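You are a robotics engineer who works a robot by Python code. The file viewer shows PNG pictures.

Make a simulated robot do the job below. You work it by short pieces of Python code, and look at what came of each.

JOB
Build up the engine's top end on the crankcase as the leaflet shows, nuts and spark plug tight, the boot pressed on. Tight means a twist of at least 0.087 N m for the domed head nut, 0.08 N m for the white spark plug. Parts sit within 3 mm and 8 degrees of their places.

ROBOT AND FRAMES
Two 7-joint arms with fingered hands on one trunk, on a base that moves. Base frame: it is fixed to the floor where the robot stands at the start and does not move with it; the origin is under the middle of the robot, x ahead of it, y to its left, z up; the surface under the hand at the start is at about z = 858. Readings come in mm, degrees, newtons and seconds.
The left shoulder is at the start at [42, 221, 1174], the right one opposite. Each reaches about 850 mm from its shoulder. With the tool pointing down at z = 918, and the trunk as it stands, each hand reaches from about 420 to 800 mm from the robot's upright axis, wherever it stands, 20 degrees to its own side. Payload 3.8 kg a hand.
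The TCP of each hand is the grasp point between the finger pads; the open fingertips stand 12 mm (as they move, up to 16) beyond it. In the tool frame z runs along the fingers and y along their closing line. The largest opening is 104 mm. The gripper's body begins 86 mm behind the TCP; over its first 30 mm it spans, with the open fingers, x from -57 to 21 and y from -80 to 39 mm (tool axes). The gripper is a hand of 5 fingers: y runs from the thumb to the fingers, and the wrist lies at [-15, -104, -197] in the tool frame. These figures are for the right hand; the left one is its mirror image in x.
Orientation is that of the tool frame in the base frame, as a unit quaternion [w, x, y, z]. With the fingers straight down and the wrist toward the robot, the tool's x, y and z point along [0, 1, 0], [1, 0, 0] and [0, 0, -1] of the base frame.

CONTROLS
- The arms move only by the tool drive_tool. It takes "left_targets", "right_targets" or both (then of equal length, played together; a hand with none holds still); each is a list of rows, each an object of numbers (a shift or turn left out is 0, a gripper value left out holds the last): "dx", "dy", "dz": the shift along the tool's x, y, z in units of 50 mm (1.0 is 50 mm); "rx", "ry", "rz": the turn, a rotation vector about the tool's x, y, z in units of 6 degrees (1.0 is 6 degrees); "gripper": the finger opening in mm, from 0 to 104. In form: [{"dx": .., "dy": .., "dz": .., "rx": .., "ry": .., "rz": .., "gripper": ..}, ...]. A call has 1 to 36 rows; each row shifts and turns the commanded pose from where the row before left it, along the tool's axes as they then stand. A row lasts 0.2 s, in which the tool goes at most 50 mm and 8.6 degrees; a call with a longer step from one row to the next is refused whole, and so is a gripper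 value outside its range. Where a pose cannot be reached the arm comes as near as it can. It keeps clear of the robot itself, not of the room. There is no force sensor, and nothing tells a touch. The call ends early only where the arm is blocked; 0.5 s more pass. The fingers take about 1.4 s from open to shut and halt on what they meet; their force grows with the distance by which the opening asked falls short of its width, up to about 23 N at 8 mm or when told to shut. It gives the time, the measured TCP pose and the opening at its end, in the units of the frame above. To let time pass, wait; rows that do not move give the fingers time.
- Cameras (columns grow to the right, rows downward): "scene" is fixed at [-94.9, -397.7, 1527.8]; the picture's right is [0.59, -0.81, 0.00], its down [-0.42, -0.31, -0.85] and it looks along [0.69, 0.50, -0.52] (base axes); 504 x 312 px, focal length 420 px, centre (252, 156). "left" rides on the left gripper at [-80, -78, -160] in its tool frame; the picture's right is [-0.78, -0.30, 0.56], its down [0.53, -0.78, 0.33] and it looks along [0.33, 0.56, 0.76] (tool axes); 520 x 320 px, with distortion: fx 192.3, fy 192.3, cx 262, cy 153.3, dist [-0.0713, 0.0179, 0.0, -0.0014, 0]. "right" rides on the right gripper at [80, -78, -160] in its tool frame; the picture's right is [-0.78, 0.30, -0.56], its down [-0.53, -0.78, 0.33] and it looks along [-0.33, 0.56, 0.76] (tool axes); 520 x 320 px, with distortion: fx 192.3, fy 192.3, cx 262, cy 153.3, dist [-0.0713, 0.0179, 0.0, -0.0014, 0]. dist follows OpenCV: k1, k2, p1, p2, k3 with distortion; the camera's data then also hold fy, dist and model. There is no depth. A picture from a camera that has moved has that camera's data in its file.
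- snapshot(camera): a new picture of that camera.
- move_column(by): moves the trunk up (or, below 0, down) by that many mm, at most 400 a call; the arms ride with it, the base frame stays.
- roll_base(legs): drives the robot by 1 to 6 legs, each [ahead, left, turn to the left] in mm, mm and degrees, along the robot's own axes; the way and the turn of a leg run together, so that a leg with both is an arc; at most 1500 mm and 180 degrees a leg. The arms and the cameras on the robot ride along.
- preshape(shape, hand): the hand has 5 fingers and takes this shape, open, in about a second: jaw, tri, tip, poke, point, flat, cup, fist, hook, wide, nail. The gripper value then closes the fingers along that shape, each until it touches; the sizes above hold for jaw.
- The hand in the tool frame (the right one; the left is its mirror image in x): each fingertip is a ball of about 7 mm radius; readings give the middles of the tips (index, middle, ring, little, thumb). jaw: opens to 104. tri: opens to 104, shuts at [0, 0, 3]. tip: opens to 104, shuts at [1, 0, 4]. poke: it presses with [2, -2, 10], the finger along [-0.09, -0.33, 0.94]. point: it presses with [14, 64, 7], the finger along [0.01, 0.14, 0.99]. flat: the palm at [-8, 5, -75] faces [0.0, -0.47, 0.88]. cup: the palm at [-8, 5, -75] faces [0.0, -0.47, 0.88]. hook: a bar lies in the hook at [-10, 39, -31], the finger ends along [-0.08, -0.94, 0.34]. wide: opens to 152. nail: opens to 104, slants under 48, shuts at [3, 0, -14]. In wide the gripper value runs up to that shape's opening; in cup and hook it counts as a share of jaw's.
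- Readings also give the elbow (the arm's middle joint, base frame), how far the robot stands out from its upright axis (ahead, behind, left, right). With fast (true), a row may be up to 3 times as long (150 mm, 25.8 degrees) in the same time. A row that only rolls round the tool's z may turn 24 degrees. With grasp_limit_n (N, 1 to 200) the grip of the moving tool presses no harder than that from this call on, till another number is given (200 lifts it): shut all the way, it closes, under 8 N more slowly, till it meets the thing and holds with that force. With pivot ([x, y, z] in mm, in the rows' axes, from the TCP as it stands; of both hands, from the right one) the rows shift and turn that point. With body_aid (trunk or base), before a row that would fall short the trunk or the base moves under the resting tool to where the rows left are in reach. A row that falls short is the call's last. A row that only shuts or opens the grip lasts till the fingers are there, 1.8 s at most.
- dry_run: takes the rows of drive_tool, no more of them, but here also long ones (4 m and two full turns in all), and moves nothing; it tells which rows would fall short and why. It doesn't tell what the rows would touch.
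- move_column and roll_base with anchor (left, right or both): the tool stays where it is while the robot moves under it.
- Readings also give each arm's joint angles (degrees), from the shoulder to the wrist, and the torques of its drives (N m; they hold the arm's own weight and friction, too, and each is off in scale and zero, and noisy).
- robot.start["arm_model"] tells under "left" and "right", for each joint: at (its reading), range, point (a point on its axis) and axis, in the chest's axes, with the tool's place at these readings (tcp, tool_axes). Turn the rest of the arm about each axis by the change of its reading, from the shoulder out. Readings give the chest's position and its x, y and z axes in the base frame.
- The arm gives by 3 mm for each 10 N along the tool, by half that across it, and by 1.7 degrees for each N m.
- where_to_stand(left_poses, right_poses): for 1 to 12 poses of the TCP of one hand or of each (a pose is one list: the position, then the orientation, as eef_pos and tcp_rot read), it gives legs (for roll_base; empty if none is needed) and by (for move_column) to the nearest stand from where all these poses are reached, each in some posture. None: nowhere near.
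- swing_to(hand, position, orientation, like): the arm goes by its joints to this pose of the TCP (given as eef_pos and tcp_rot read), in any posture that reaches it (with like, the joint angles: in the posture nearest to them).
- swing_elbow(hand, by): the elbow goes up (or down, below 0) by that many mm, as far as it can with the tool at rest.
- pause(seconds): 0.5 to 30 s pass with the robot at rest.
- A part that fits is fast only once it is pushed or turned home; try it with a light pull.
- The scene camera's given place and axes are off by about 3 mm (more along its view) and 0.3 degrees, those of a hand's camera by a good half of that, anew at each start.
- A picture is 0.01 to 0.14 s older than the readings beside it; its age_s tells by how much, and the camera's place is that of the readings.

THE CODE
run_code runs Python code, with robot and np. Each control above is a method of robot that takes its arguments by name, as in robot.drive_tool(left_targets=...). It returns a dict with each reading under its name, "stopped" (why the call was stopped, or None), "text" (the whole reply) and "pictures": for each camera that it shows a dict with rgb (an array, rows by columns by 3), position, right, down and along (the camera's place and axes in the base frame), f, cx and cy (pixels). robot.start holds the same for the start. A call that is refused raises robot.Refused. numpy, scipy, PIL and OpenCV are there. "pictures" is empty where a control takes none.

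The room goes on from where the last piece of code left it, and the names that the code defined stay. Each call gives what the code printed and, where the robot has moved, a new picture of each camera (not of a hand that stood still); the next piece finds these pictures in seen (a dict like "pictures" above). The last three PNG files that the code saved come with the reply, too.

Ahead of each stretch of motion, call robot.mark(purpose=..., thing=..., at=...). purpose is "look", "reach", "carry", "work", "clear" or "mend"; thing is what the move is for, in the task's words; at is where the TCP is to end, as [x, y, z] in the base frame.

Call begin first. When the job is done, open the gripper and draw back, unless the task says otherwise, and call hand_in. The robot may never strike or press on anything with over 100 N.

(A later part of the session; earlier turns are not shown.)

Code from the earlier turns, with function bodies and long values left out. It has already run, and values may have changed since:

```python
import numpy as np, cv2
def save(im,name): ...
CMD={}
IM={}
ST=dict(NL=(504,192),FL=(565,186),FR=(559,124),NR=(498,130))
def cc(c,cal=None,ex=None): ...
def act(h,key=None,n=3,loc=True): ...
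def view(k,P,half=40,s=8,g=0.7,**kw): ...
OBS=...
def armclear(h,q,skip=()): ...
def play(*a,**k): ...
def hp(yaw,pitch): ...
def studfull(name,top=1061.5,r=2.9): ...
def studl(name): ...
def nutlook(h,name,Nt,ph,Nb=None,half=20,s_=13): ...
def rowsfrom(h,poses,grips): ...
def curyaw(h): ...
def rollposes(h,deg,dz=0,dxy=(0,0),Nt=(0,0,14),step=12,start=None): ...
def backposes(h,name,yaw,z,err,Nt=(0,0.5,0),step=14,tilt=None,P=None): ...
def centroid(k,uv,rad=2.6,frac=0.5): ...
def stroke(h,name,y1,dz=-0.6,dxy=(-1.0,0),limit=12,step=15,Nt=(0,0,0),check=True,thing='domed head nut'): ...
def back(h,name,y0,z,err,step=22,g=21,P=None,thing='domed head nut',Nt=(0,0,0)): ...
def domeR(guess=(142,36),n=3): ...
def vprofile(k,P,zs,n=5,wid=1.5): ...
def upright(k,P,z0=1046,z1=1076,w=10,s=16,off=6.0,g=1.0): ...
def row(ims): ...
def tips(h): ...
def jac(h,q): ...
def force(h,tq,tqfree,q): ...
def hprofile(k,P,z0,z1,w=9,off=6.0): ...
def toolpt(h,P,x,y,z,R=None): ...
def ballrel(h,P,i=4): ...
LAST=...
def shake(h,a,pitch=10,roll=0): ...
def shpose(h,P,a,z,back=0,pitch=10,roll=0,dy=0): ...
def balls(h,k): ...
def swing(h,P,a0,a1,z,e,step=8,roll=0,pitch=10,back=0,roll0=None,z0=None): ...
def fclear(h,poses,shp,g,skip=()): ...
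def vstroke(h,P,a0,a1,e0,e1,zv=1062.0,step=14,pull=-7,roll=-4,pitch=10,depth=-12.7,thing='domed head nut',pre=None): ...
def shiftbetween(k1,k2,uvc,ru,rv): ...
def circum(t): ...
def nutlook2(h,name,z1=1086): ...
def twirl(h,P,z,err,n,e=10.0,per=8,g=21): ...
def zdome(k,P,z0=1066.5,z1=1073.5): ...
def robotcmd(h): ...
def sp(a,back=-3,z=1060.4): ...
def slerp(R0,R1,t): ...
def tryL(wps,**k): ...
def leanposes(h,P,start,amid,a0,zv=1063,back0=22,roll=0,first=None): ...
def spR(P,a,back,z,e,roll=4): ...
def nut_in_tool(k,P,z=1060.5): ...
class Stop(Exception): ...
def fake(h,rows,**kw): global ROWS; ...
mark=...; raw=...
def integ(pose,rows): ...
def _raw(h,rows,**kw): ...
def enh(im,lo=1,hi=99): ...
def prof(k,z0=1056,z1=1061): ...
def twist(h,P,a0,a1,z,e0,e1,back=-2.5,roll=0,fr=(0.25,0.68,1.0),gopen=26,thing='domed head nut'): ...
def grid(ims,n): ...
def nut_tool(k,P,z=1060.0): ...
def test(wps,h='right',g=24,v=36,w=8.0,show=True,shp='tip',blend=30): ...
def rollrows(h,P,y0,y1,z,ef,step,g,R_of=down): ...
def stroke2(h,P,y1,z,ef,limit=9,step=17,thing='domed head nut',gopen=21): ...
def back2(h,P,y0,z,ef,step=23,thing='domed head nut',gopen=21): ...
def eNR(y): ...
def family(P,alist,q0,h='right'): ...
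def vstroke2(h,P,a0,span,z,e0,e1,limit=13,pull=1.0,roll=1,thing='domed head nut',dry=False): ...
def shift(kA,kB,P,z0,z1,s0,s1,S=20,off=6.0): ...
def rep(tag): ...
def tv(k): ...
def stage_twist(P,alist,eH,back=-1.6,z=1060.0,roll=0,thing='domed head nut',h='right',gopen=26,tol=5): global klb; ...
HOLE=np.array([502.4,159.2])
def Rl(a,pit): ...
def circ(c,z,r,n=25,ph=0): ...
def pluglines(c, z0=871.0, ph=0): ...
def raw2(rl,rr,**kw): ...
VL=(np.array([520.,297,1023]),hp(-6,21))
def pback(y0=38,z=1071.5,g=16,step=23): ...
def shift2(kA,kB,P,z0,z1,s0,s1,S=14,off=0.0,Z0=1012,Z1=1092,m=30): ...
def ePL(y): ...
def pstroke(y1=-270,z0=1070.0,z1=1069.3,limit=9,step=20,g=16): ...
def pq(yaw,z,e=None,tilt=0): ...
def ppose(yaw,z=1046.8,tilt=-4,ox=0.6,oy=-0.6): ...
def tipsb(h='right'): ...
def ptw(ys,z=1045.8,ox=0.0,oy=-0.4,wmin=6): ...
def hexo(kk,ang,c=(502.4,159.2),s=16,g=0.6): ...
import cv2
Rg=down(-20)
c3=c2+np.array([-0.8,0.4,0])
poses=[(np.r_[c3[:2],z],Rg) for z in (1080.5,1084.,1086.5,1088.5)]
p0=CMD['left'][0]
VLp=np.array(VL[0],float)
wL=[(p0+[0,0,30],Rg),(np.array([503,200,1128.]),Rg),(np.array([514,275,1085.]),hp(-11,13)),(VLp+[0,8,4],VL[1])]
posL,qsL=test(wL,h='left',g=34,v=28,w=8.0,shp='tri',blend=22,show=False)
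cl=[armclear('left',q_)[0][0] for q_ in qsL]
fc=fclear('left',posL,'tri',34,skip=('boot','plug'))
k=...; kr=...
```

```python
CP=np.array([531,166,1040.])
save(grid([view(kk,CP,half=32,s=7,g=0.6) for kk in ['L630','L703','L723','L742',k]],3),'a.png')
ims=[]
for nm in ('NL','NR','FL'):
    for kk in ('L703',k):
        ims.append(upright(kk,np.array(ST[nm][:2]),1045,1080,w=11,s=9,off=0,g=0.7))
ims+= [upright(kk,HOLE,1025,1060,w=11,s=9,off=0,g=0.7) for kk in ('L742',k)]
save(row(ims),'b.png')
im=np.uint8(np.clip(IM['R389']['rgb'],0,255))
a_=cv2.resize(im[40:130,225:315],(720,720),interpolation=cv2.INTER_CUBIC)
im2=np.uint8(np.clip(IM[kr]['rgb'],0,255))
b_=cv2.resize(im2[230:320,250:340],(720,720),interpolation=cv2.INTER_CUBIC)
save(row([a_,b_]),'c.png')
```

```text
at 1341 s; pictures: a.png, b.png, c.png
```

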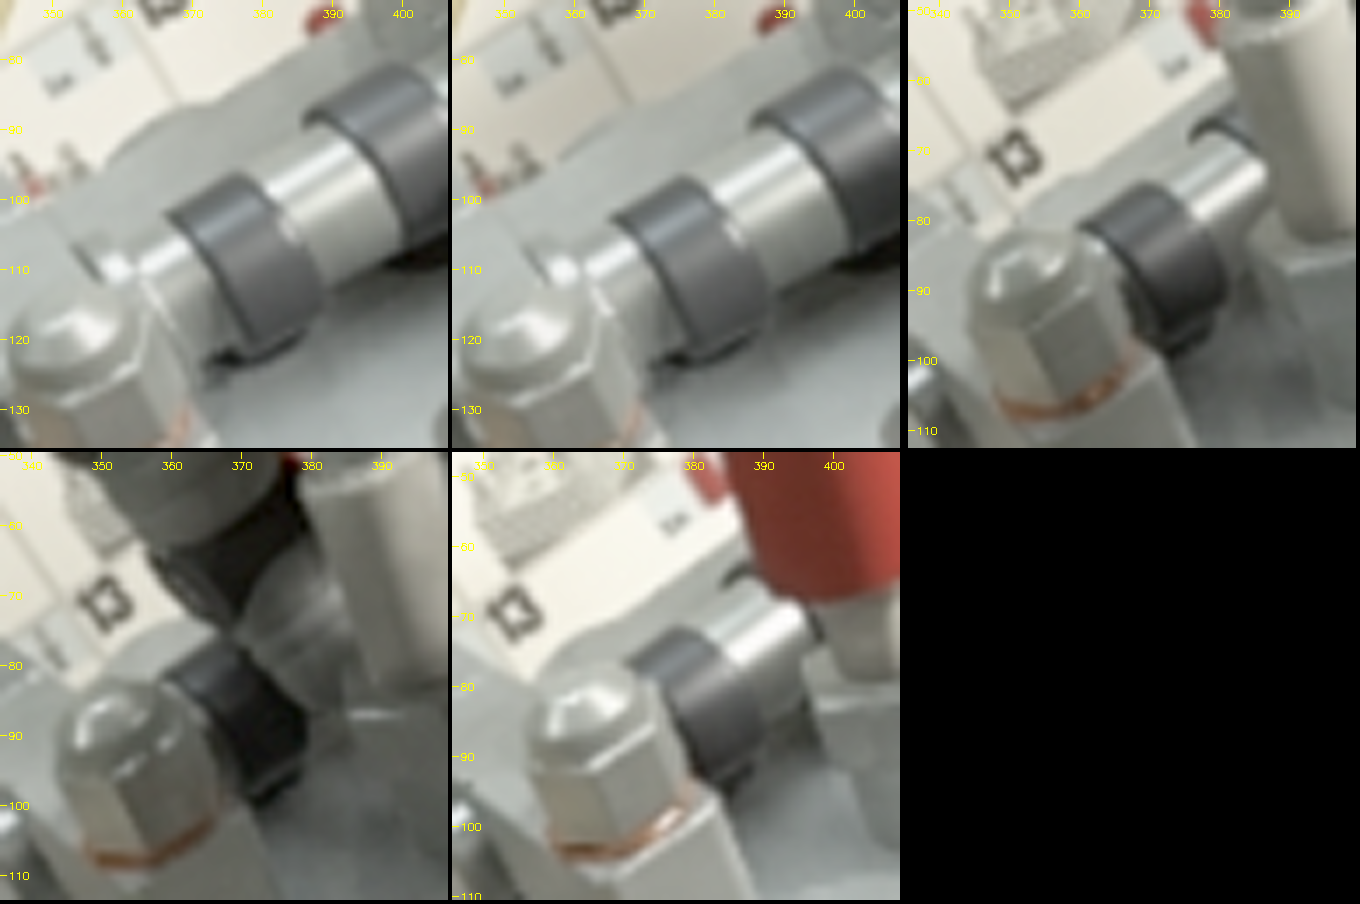

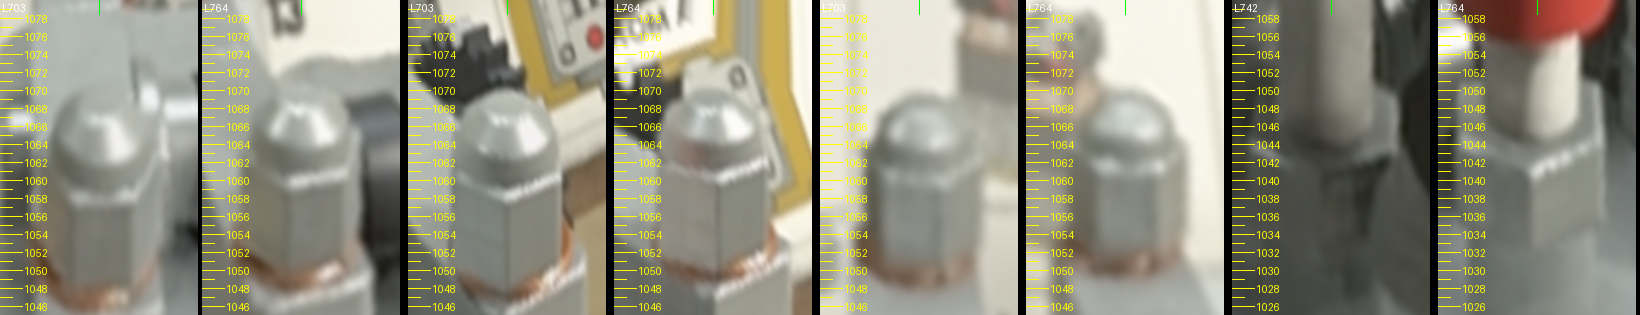

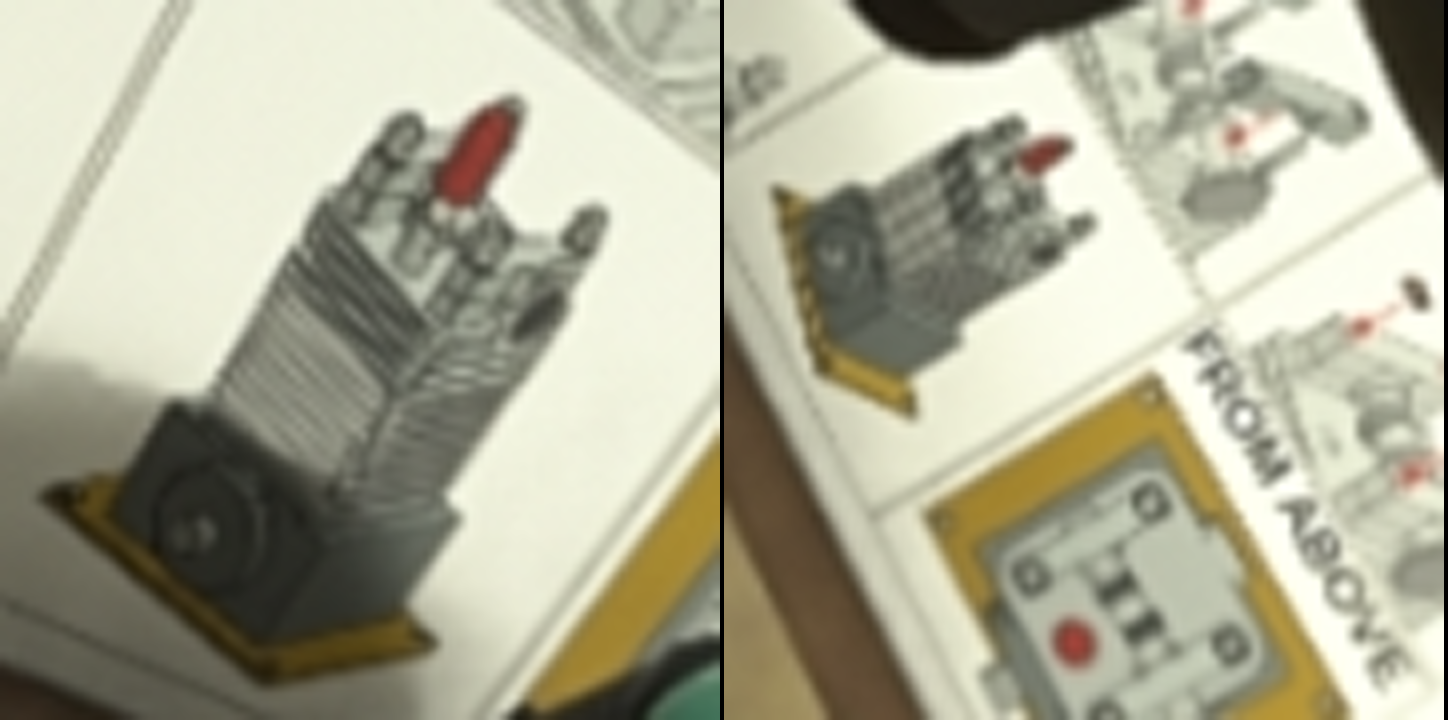

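```python
for nm,s_ in (('NL',{'L703':3.8,k:-1.3}),('NR',{'L703':-0.6,k:0.0}),('FL',{'L703':2.6,k:2.9})):
    for kk,ss in s_.items():
        cpos=np.array(cc(kk)['position']) if isinstance(cc(kk),dict) else np.array(IM[kk]['position'])
        az=np.degrees(np.arctan2(cpos[1]-ST[nm][1],cpos[0]-ST[nm][0]))
        print(nm,kk,round(az,1),'corner',round((az+np.degrees(np.arcsin(ss/6.8)))%60,1))
im=np.uint8(np.clip(IM['R748']['rgb'],0,255))
save(cv2.resize(im[0:130,95:345],(1500,780),interpolation=cv2.INTER_CUBIC),'a.png')
im=np.uint8(np.clip(IM['R732']['rgb'],0,255))
save(cv2.resize(im[10:200,220:440],(1320,1140),interpolation=cv2.INTER_CUBIC),'b.png')
im=np.uint8(np.clip(IM['L753']['rgb'],0,255))
save(cv2.resize(im[50:220,300:520],(1100,850),interpolation=cv2.INTER_CUBIC),'c.png')
print(OBS['nb'] if isinstance(OBS,dict) and 'nb' in OBS else None)
```

```text
NL L703 171.1 corner 25.1
NL L764 157.1 corner 26.1
NR L703 140.5 corner 15.4
NR L764 135.2 corner 15.2
FL L703 172.7 corner 15.2
FL L764 163.0 corner 8.3
[[ 682.   -286.    857.  ]
 [ 682.   -286.    861.89]
 [ 682.   -286.    866.79]
 ...
 [ 785.   -570.   1011.4 ]
 [ 785.   -570.   1030.7 ]
 [ 785.   -570.   1050.  ]]
at 1341 s; pictures: a.png, b.png, c.png
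```

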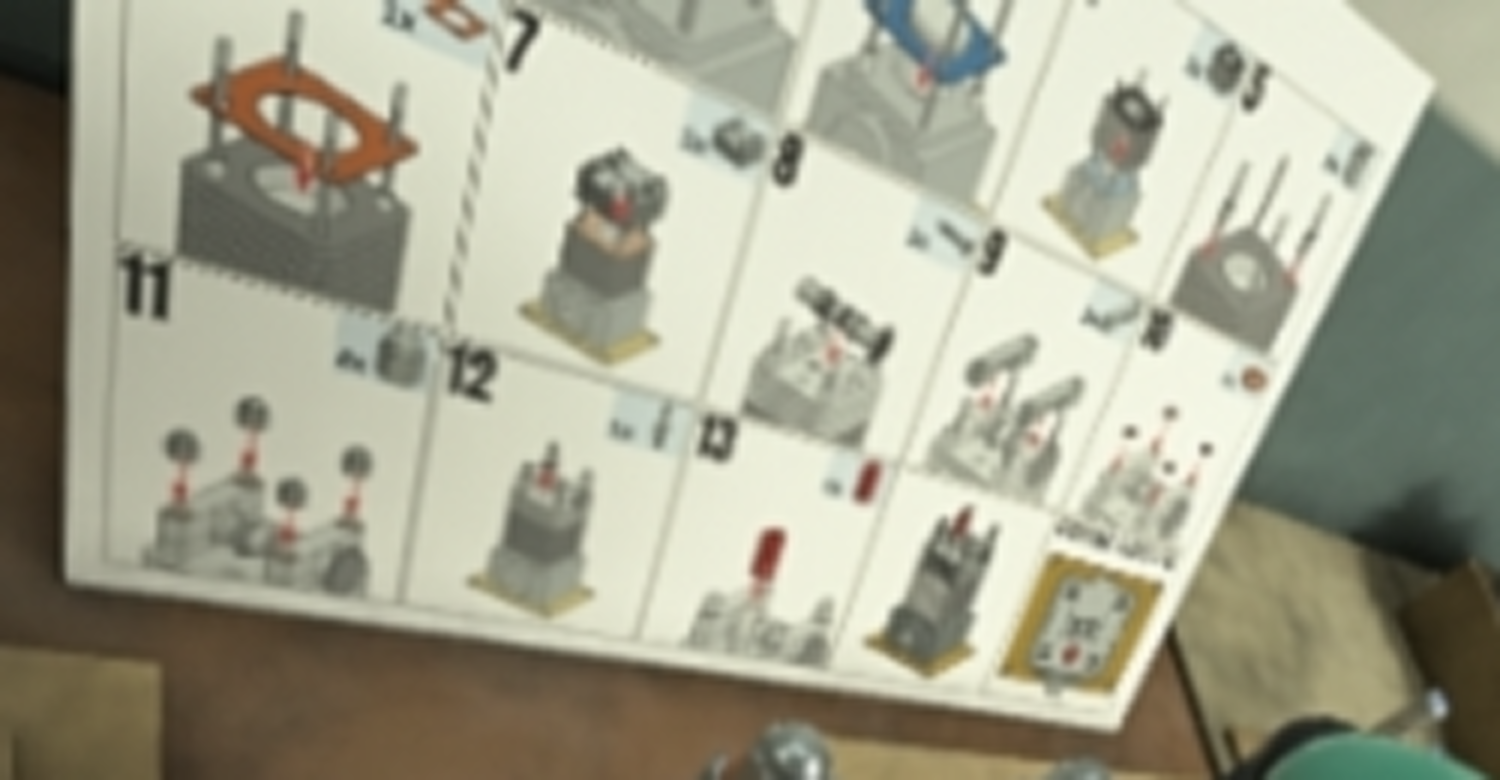

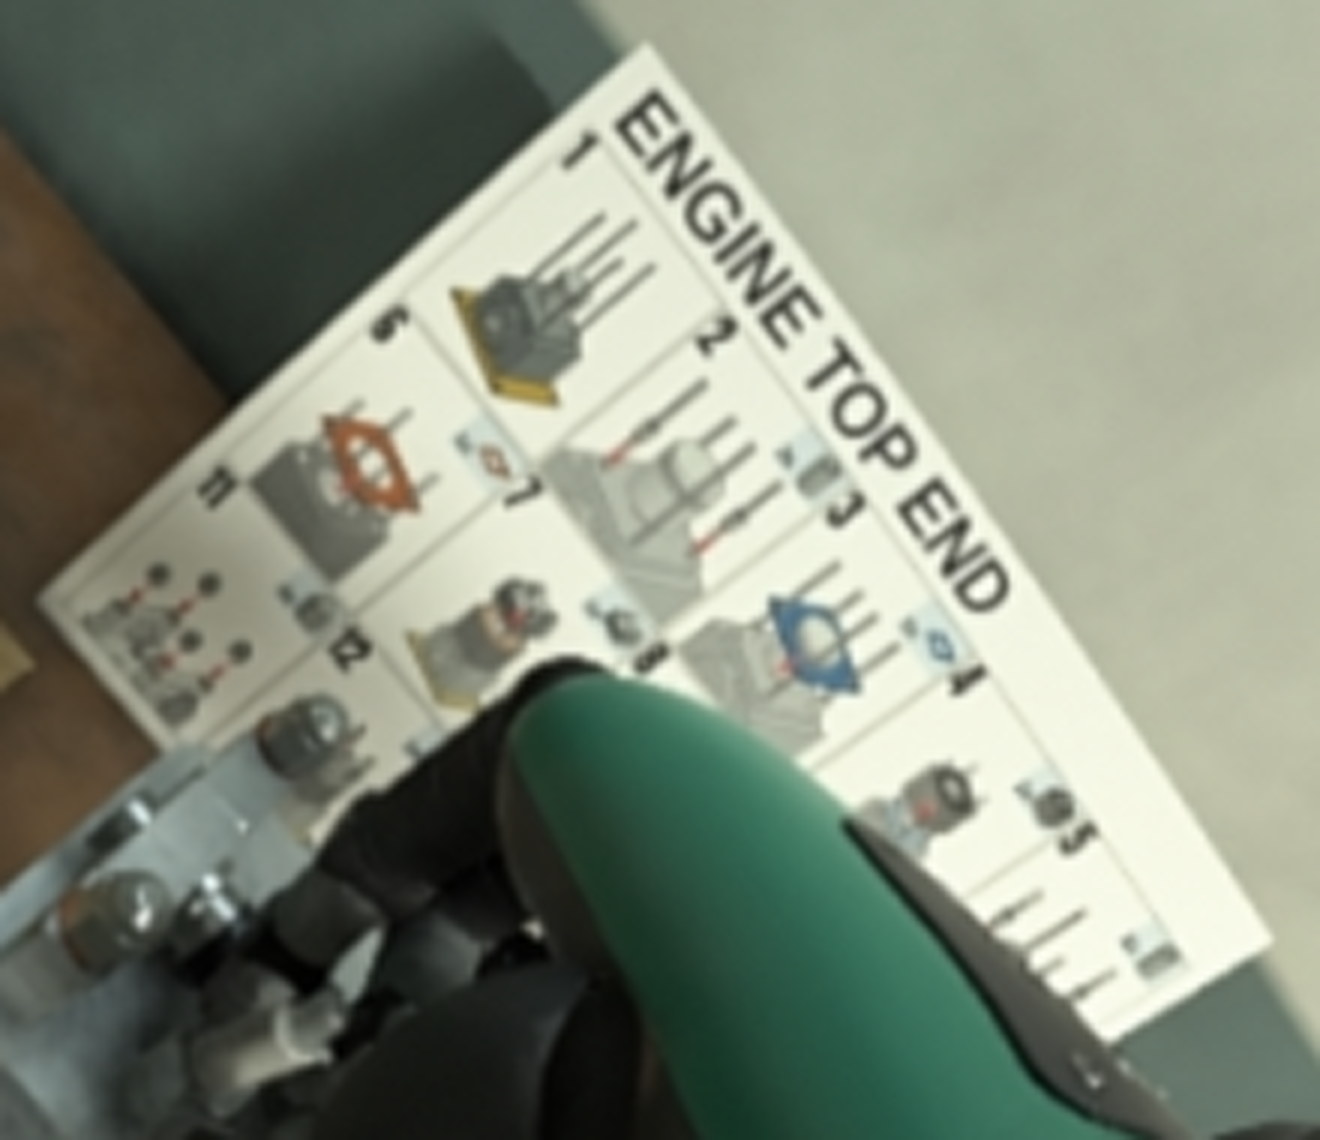

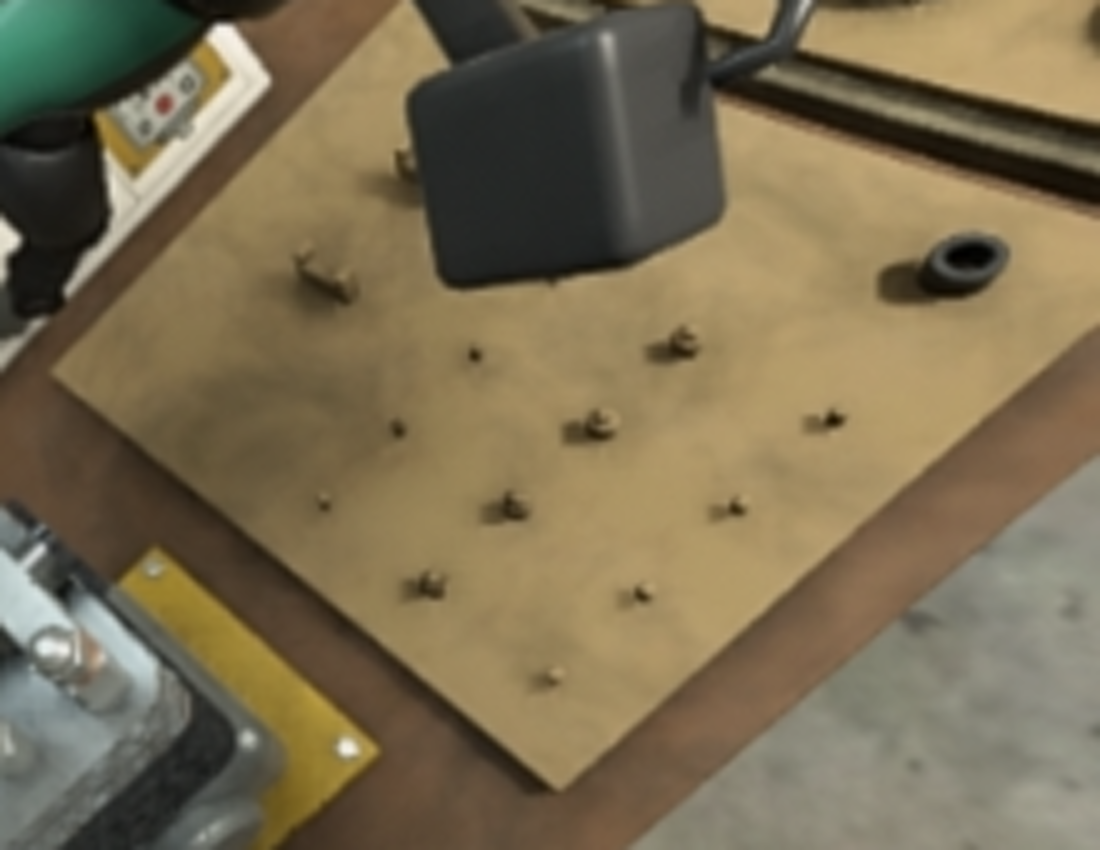

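```python
k=act('left',n=6); kr=act('right',n=6)
def azof(kk,P):
    c_=cc(kk); cpos=np.array(c_['position'] if isinstance(c_,dict) else IM[kk]['position'])
    return round(float(np.degrees(np.arctan2(cpos[1]-P[1],cpos[0]-P[0]))),1)
ks=['L630','L703','L723','L742',k,kr]
print([(kk,azof(kk,ST['FL'])) for kk in ks])
save(row([upright(kk,np.array(ST['FL'][:2]),1046,1074,w=9,s=15,off=0,g=1.3) for kk in ks]),'a.png')
ks=['L630','L703','R749',kr]
print([(kk,azof(kk,ST['FR'])) for kk in ks])
save(row([upright(kk,np.array(ST['FR'][:2]),1046,1074,w=9,s=15,off=0,g=1.3) for kk in ks]),'b.png')
```

```text
L766 n 47 ex [ 0.46  1.83 -0.84  0.13 -0.01 -0.11] sd [0.16 0.18 0.44] med 0.16
   L766 tool [ 521.36  305.83 1026.66] - cmd [ 1.36  0.83 -0.34] rot [ 0.26  0.48 -0.11]
R767 n 44 ex [ 0.45  0.9  -1.13  0.05 -0.05  0.05] sd [0.16 0.23 0.24] med 0.16
   R767 tool [ 611.55   74.   1040.27] - cmd [ 1.55 -2.    2.27] rot [-0.03  0.   -0.47]
[('L630', 172.7), ('L703', 172.7), ('L723', 165.6), ('L742', 165.7), ('L766', 163.0), ('R767', -127.4)]
[('L630', 152.1), ('L703', 152.1), ('R749', -142.4), ('R767', -142.3)]
at 1341 s; pictures: a.png, b.png
```

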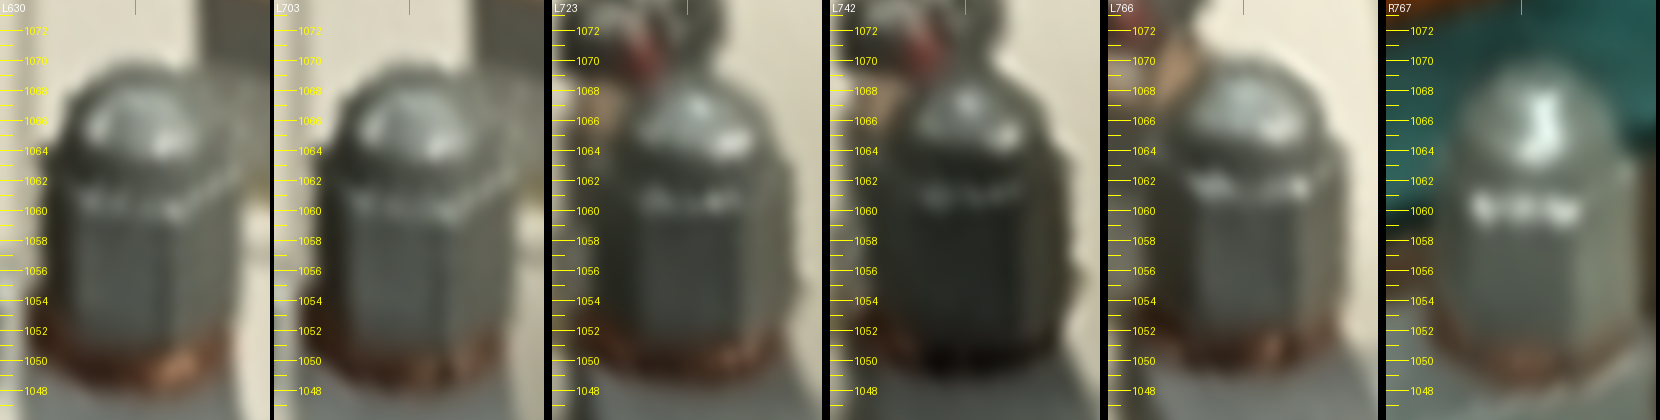

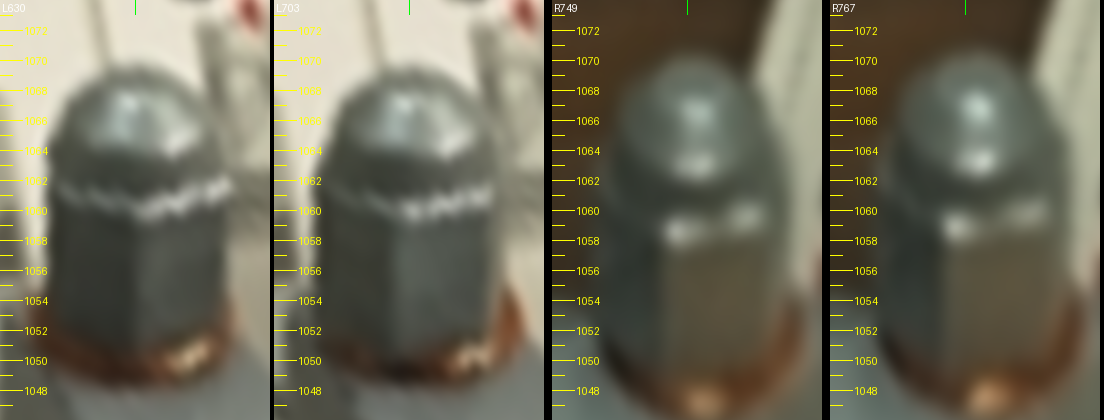

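```python
wR=[(np.array([575,-5,1060.]),hp(25,18))]
posR,qsR=test(wR,h='right',g=50,v=26,w=8.0,shp='tip',blend=20,show=False)
cl=[armclear('right',q_)[0] for q_ in qsR]; fc=fclear('right',posR,'tip',50)
print(cl); print(fc)
if min(c_[0] for c_ in cl)>30 and min(f[0] for f in fc)>20:
    mark('clear','engine',[575,-5,1060])
    r=play({'right':posR},{'right':list(np.linspace(33,50,len(posR)))})
    kr=act('right')
    save(view(kr,np.array([525,159.2,1010.]),half=90,s=5,g=0.8),'a.png')
```

```text
5 every row is in reach
[(75.4, 'body', 'sFR'), (91.7, 'body', 'sFR'), (108.8, 'body', 'sFR'), (123.2, 'body', 'sFR'), (129.6, 'body', 'sFR')]
[(55.2, 'head', [0.0, -33.0, 3.0]), (67.7, 'head', [1.0, 32.0, 4.0]), (82.7, 'head', [1.0, 32.0, 4.0]), (97.9, 'head', [1.0, 32.0, 4.0]), (105.1, 'head', [1.0, 32.0, 4.0])]
right pos [ 576.    -6.1 1062.9] err [ 1.  -1.1  2.9] rot err [-0.18 -0.12 -0.23] grip 49.0 tip q [ 118.   64. -125.  118. -130.   30. -124.]
t 1342.9 stopped None
R768 n 68 ex [ 0.07 -0.49  0.09  0.04  0.01  0.02] sd [0.22 0.17 0.25] med 0.12
   R768 tool [ 576.07   -6.59 1062.99] - cmd [ 1.07 -1.59  2.99] rot [-0.   -0.07 -0.1 ]
at 1343 s; pictures: scene, right, a.png
```

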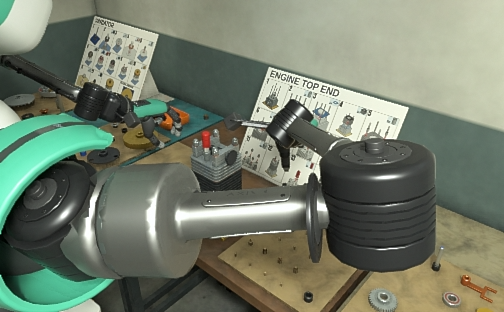

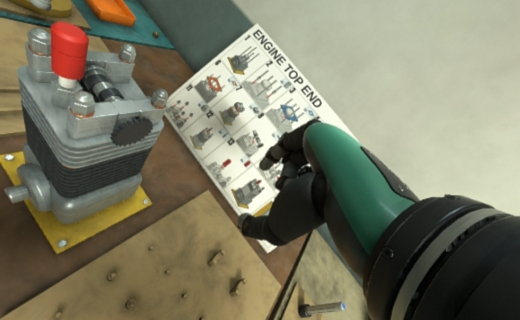

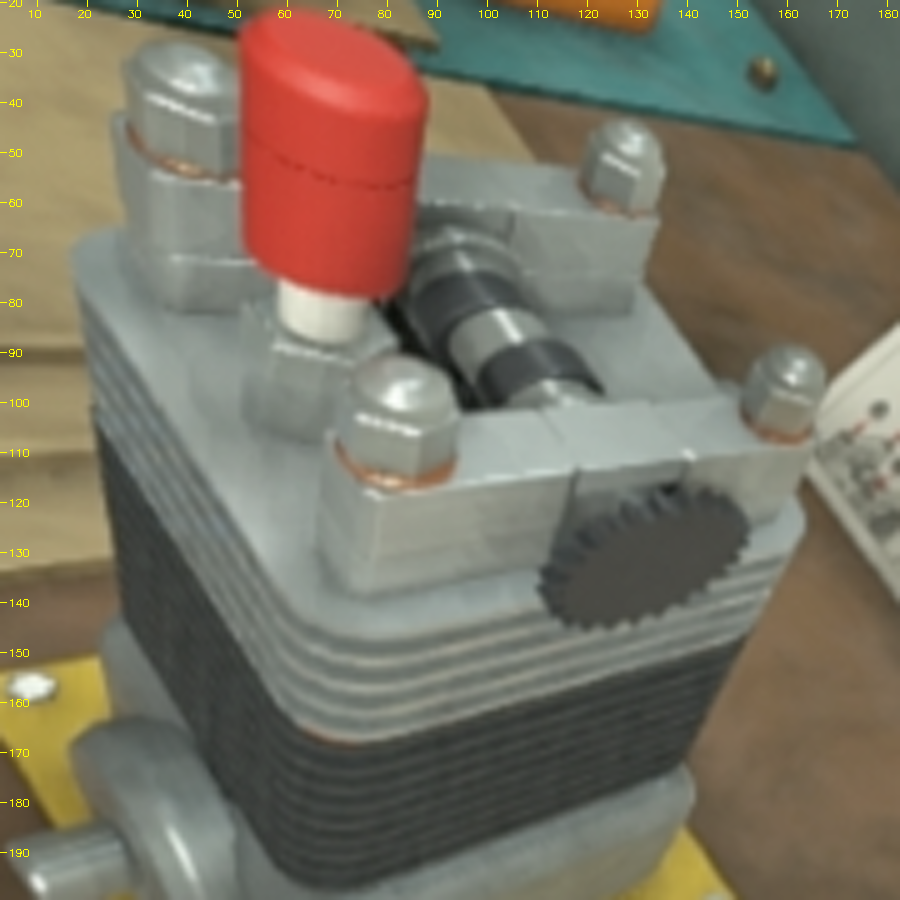

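Request:
hand_in()

```text
Handed in.
```

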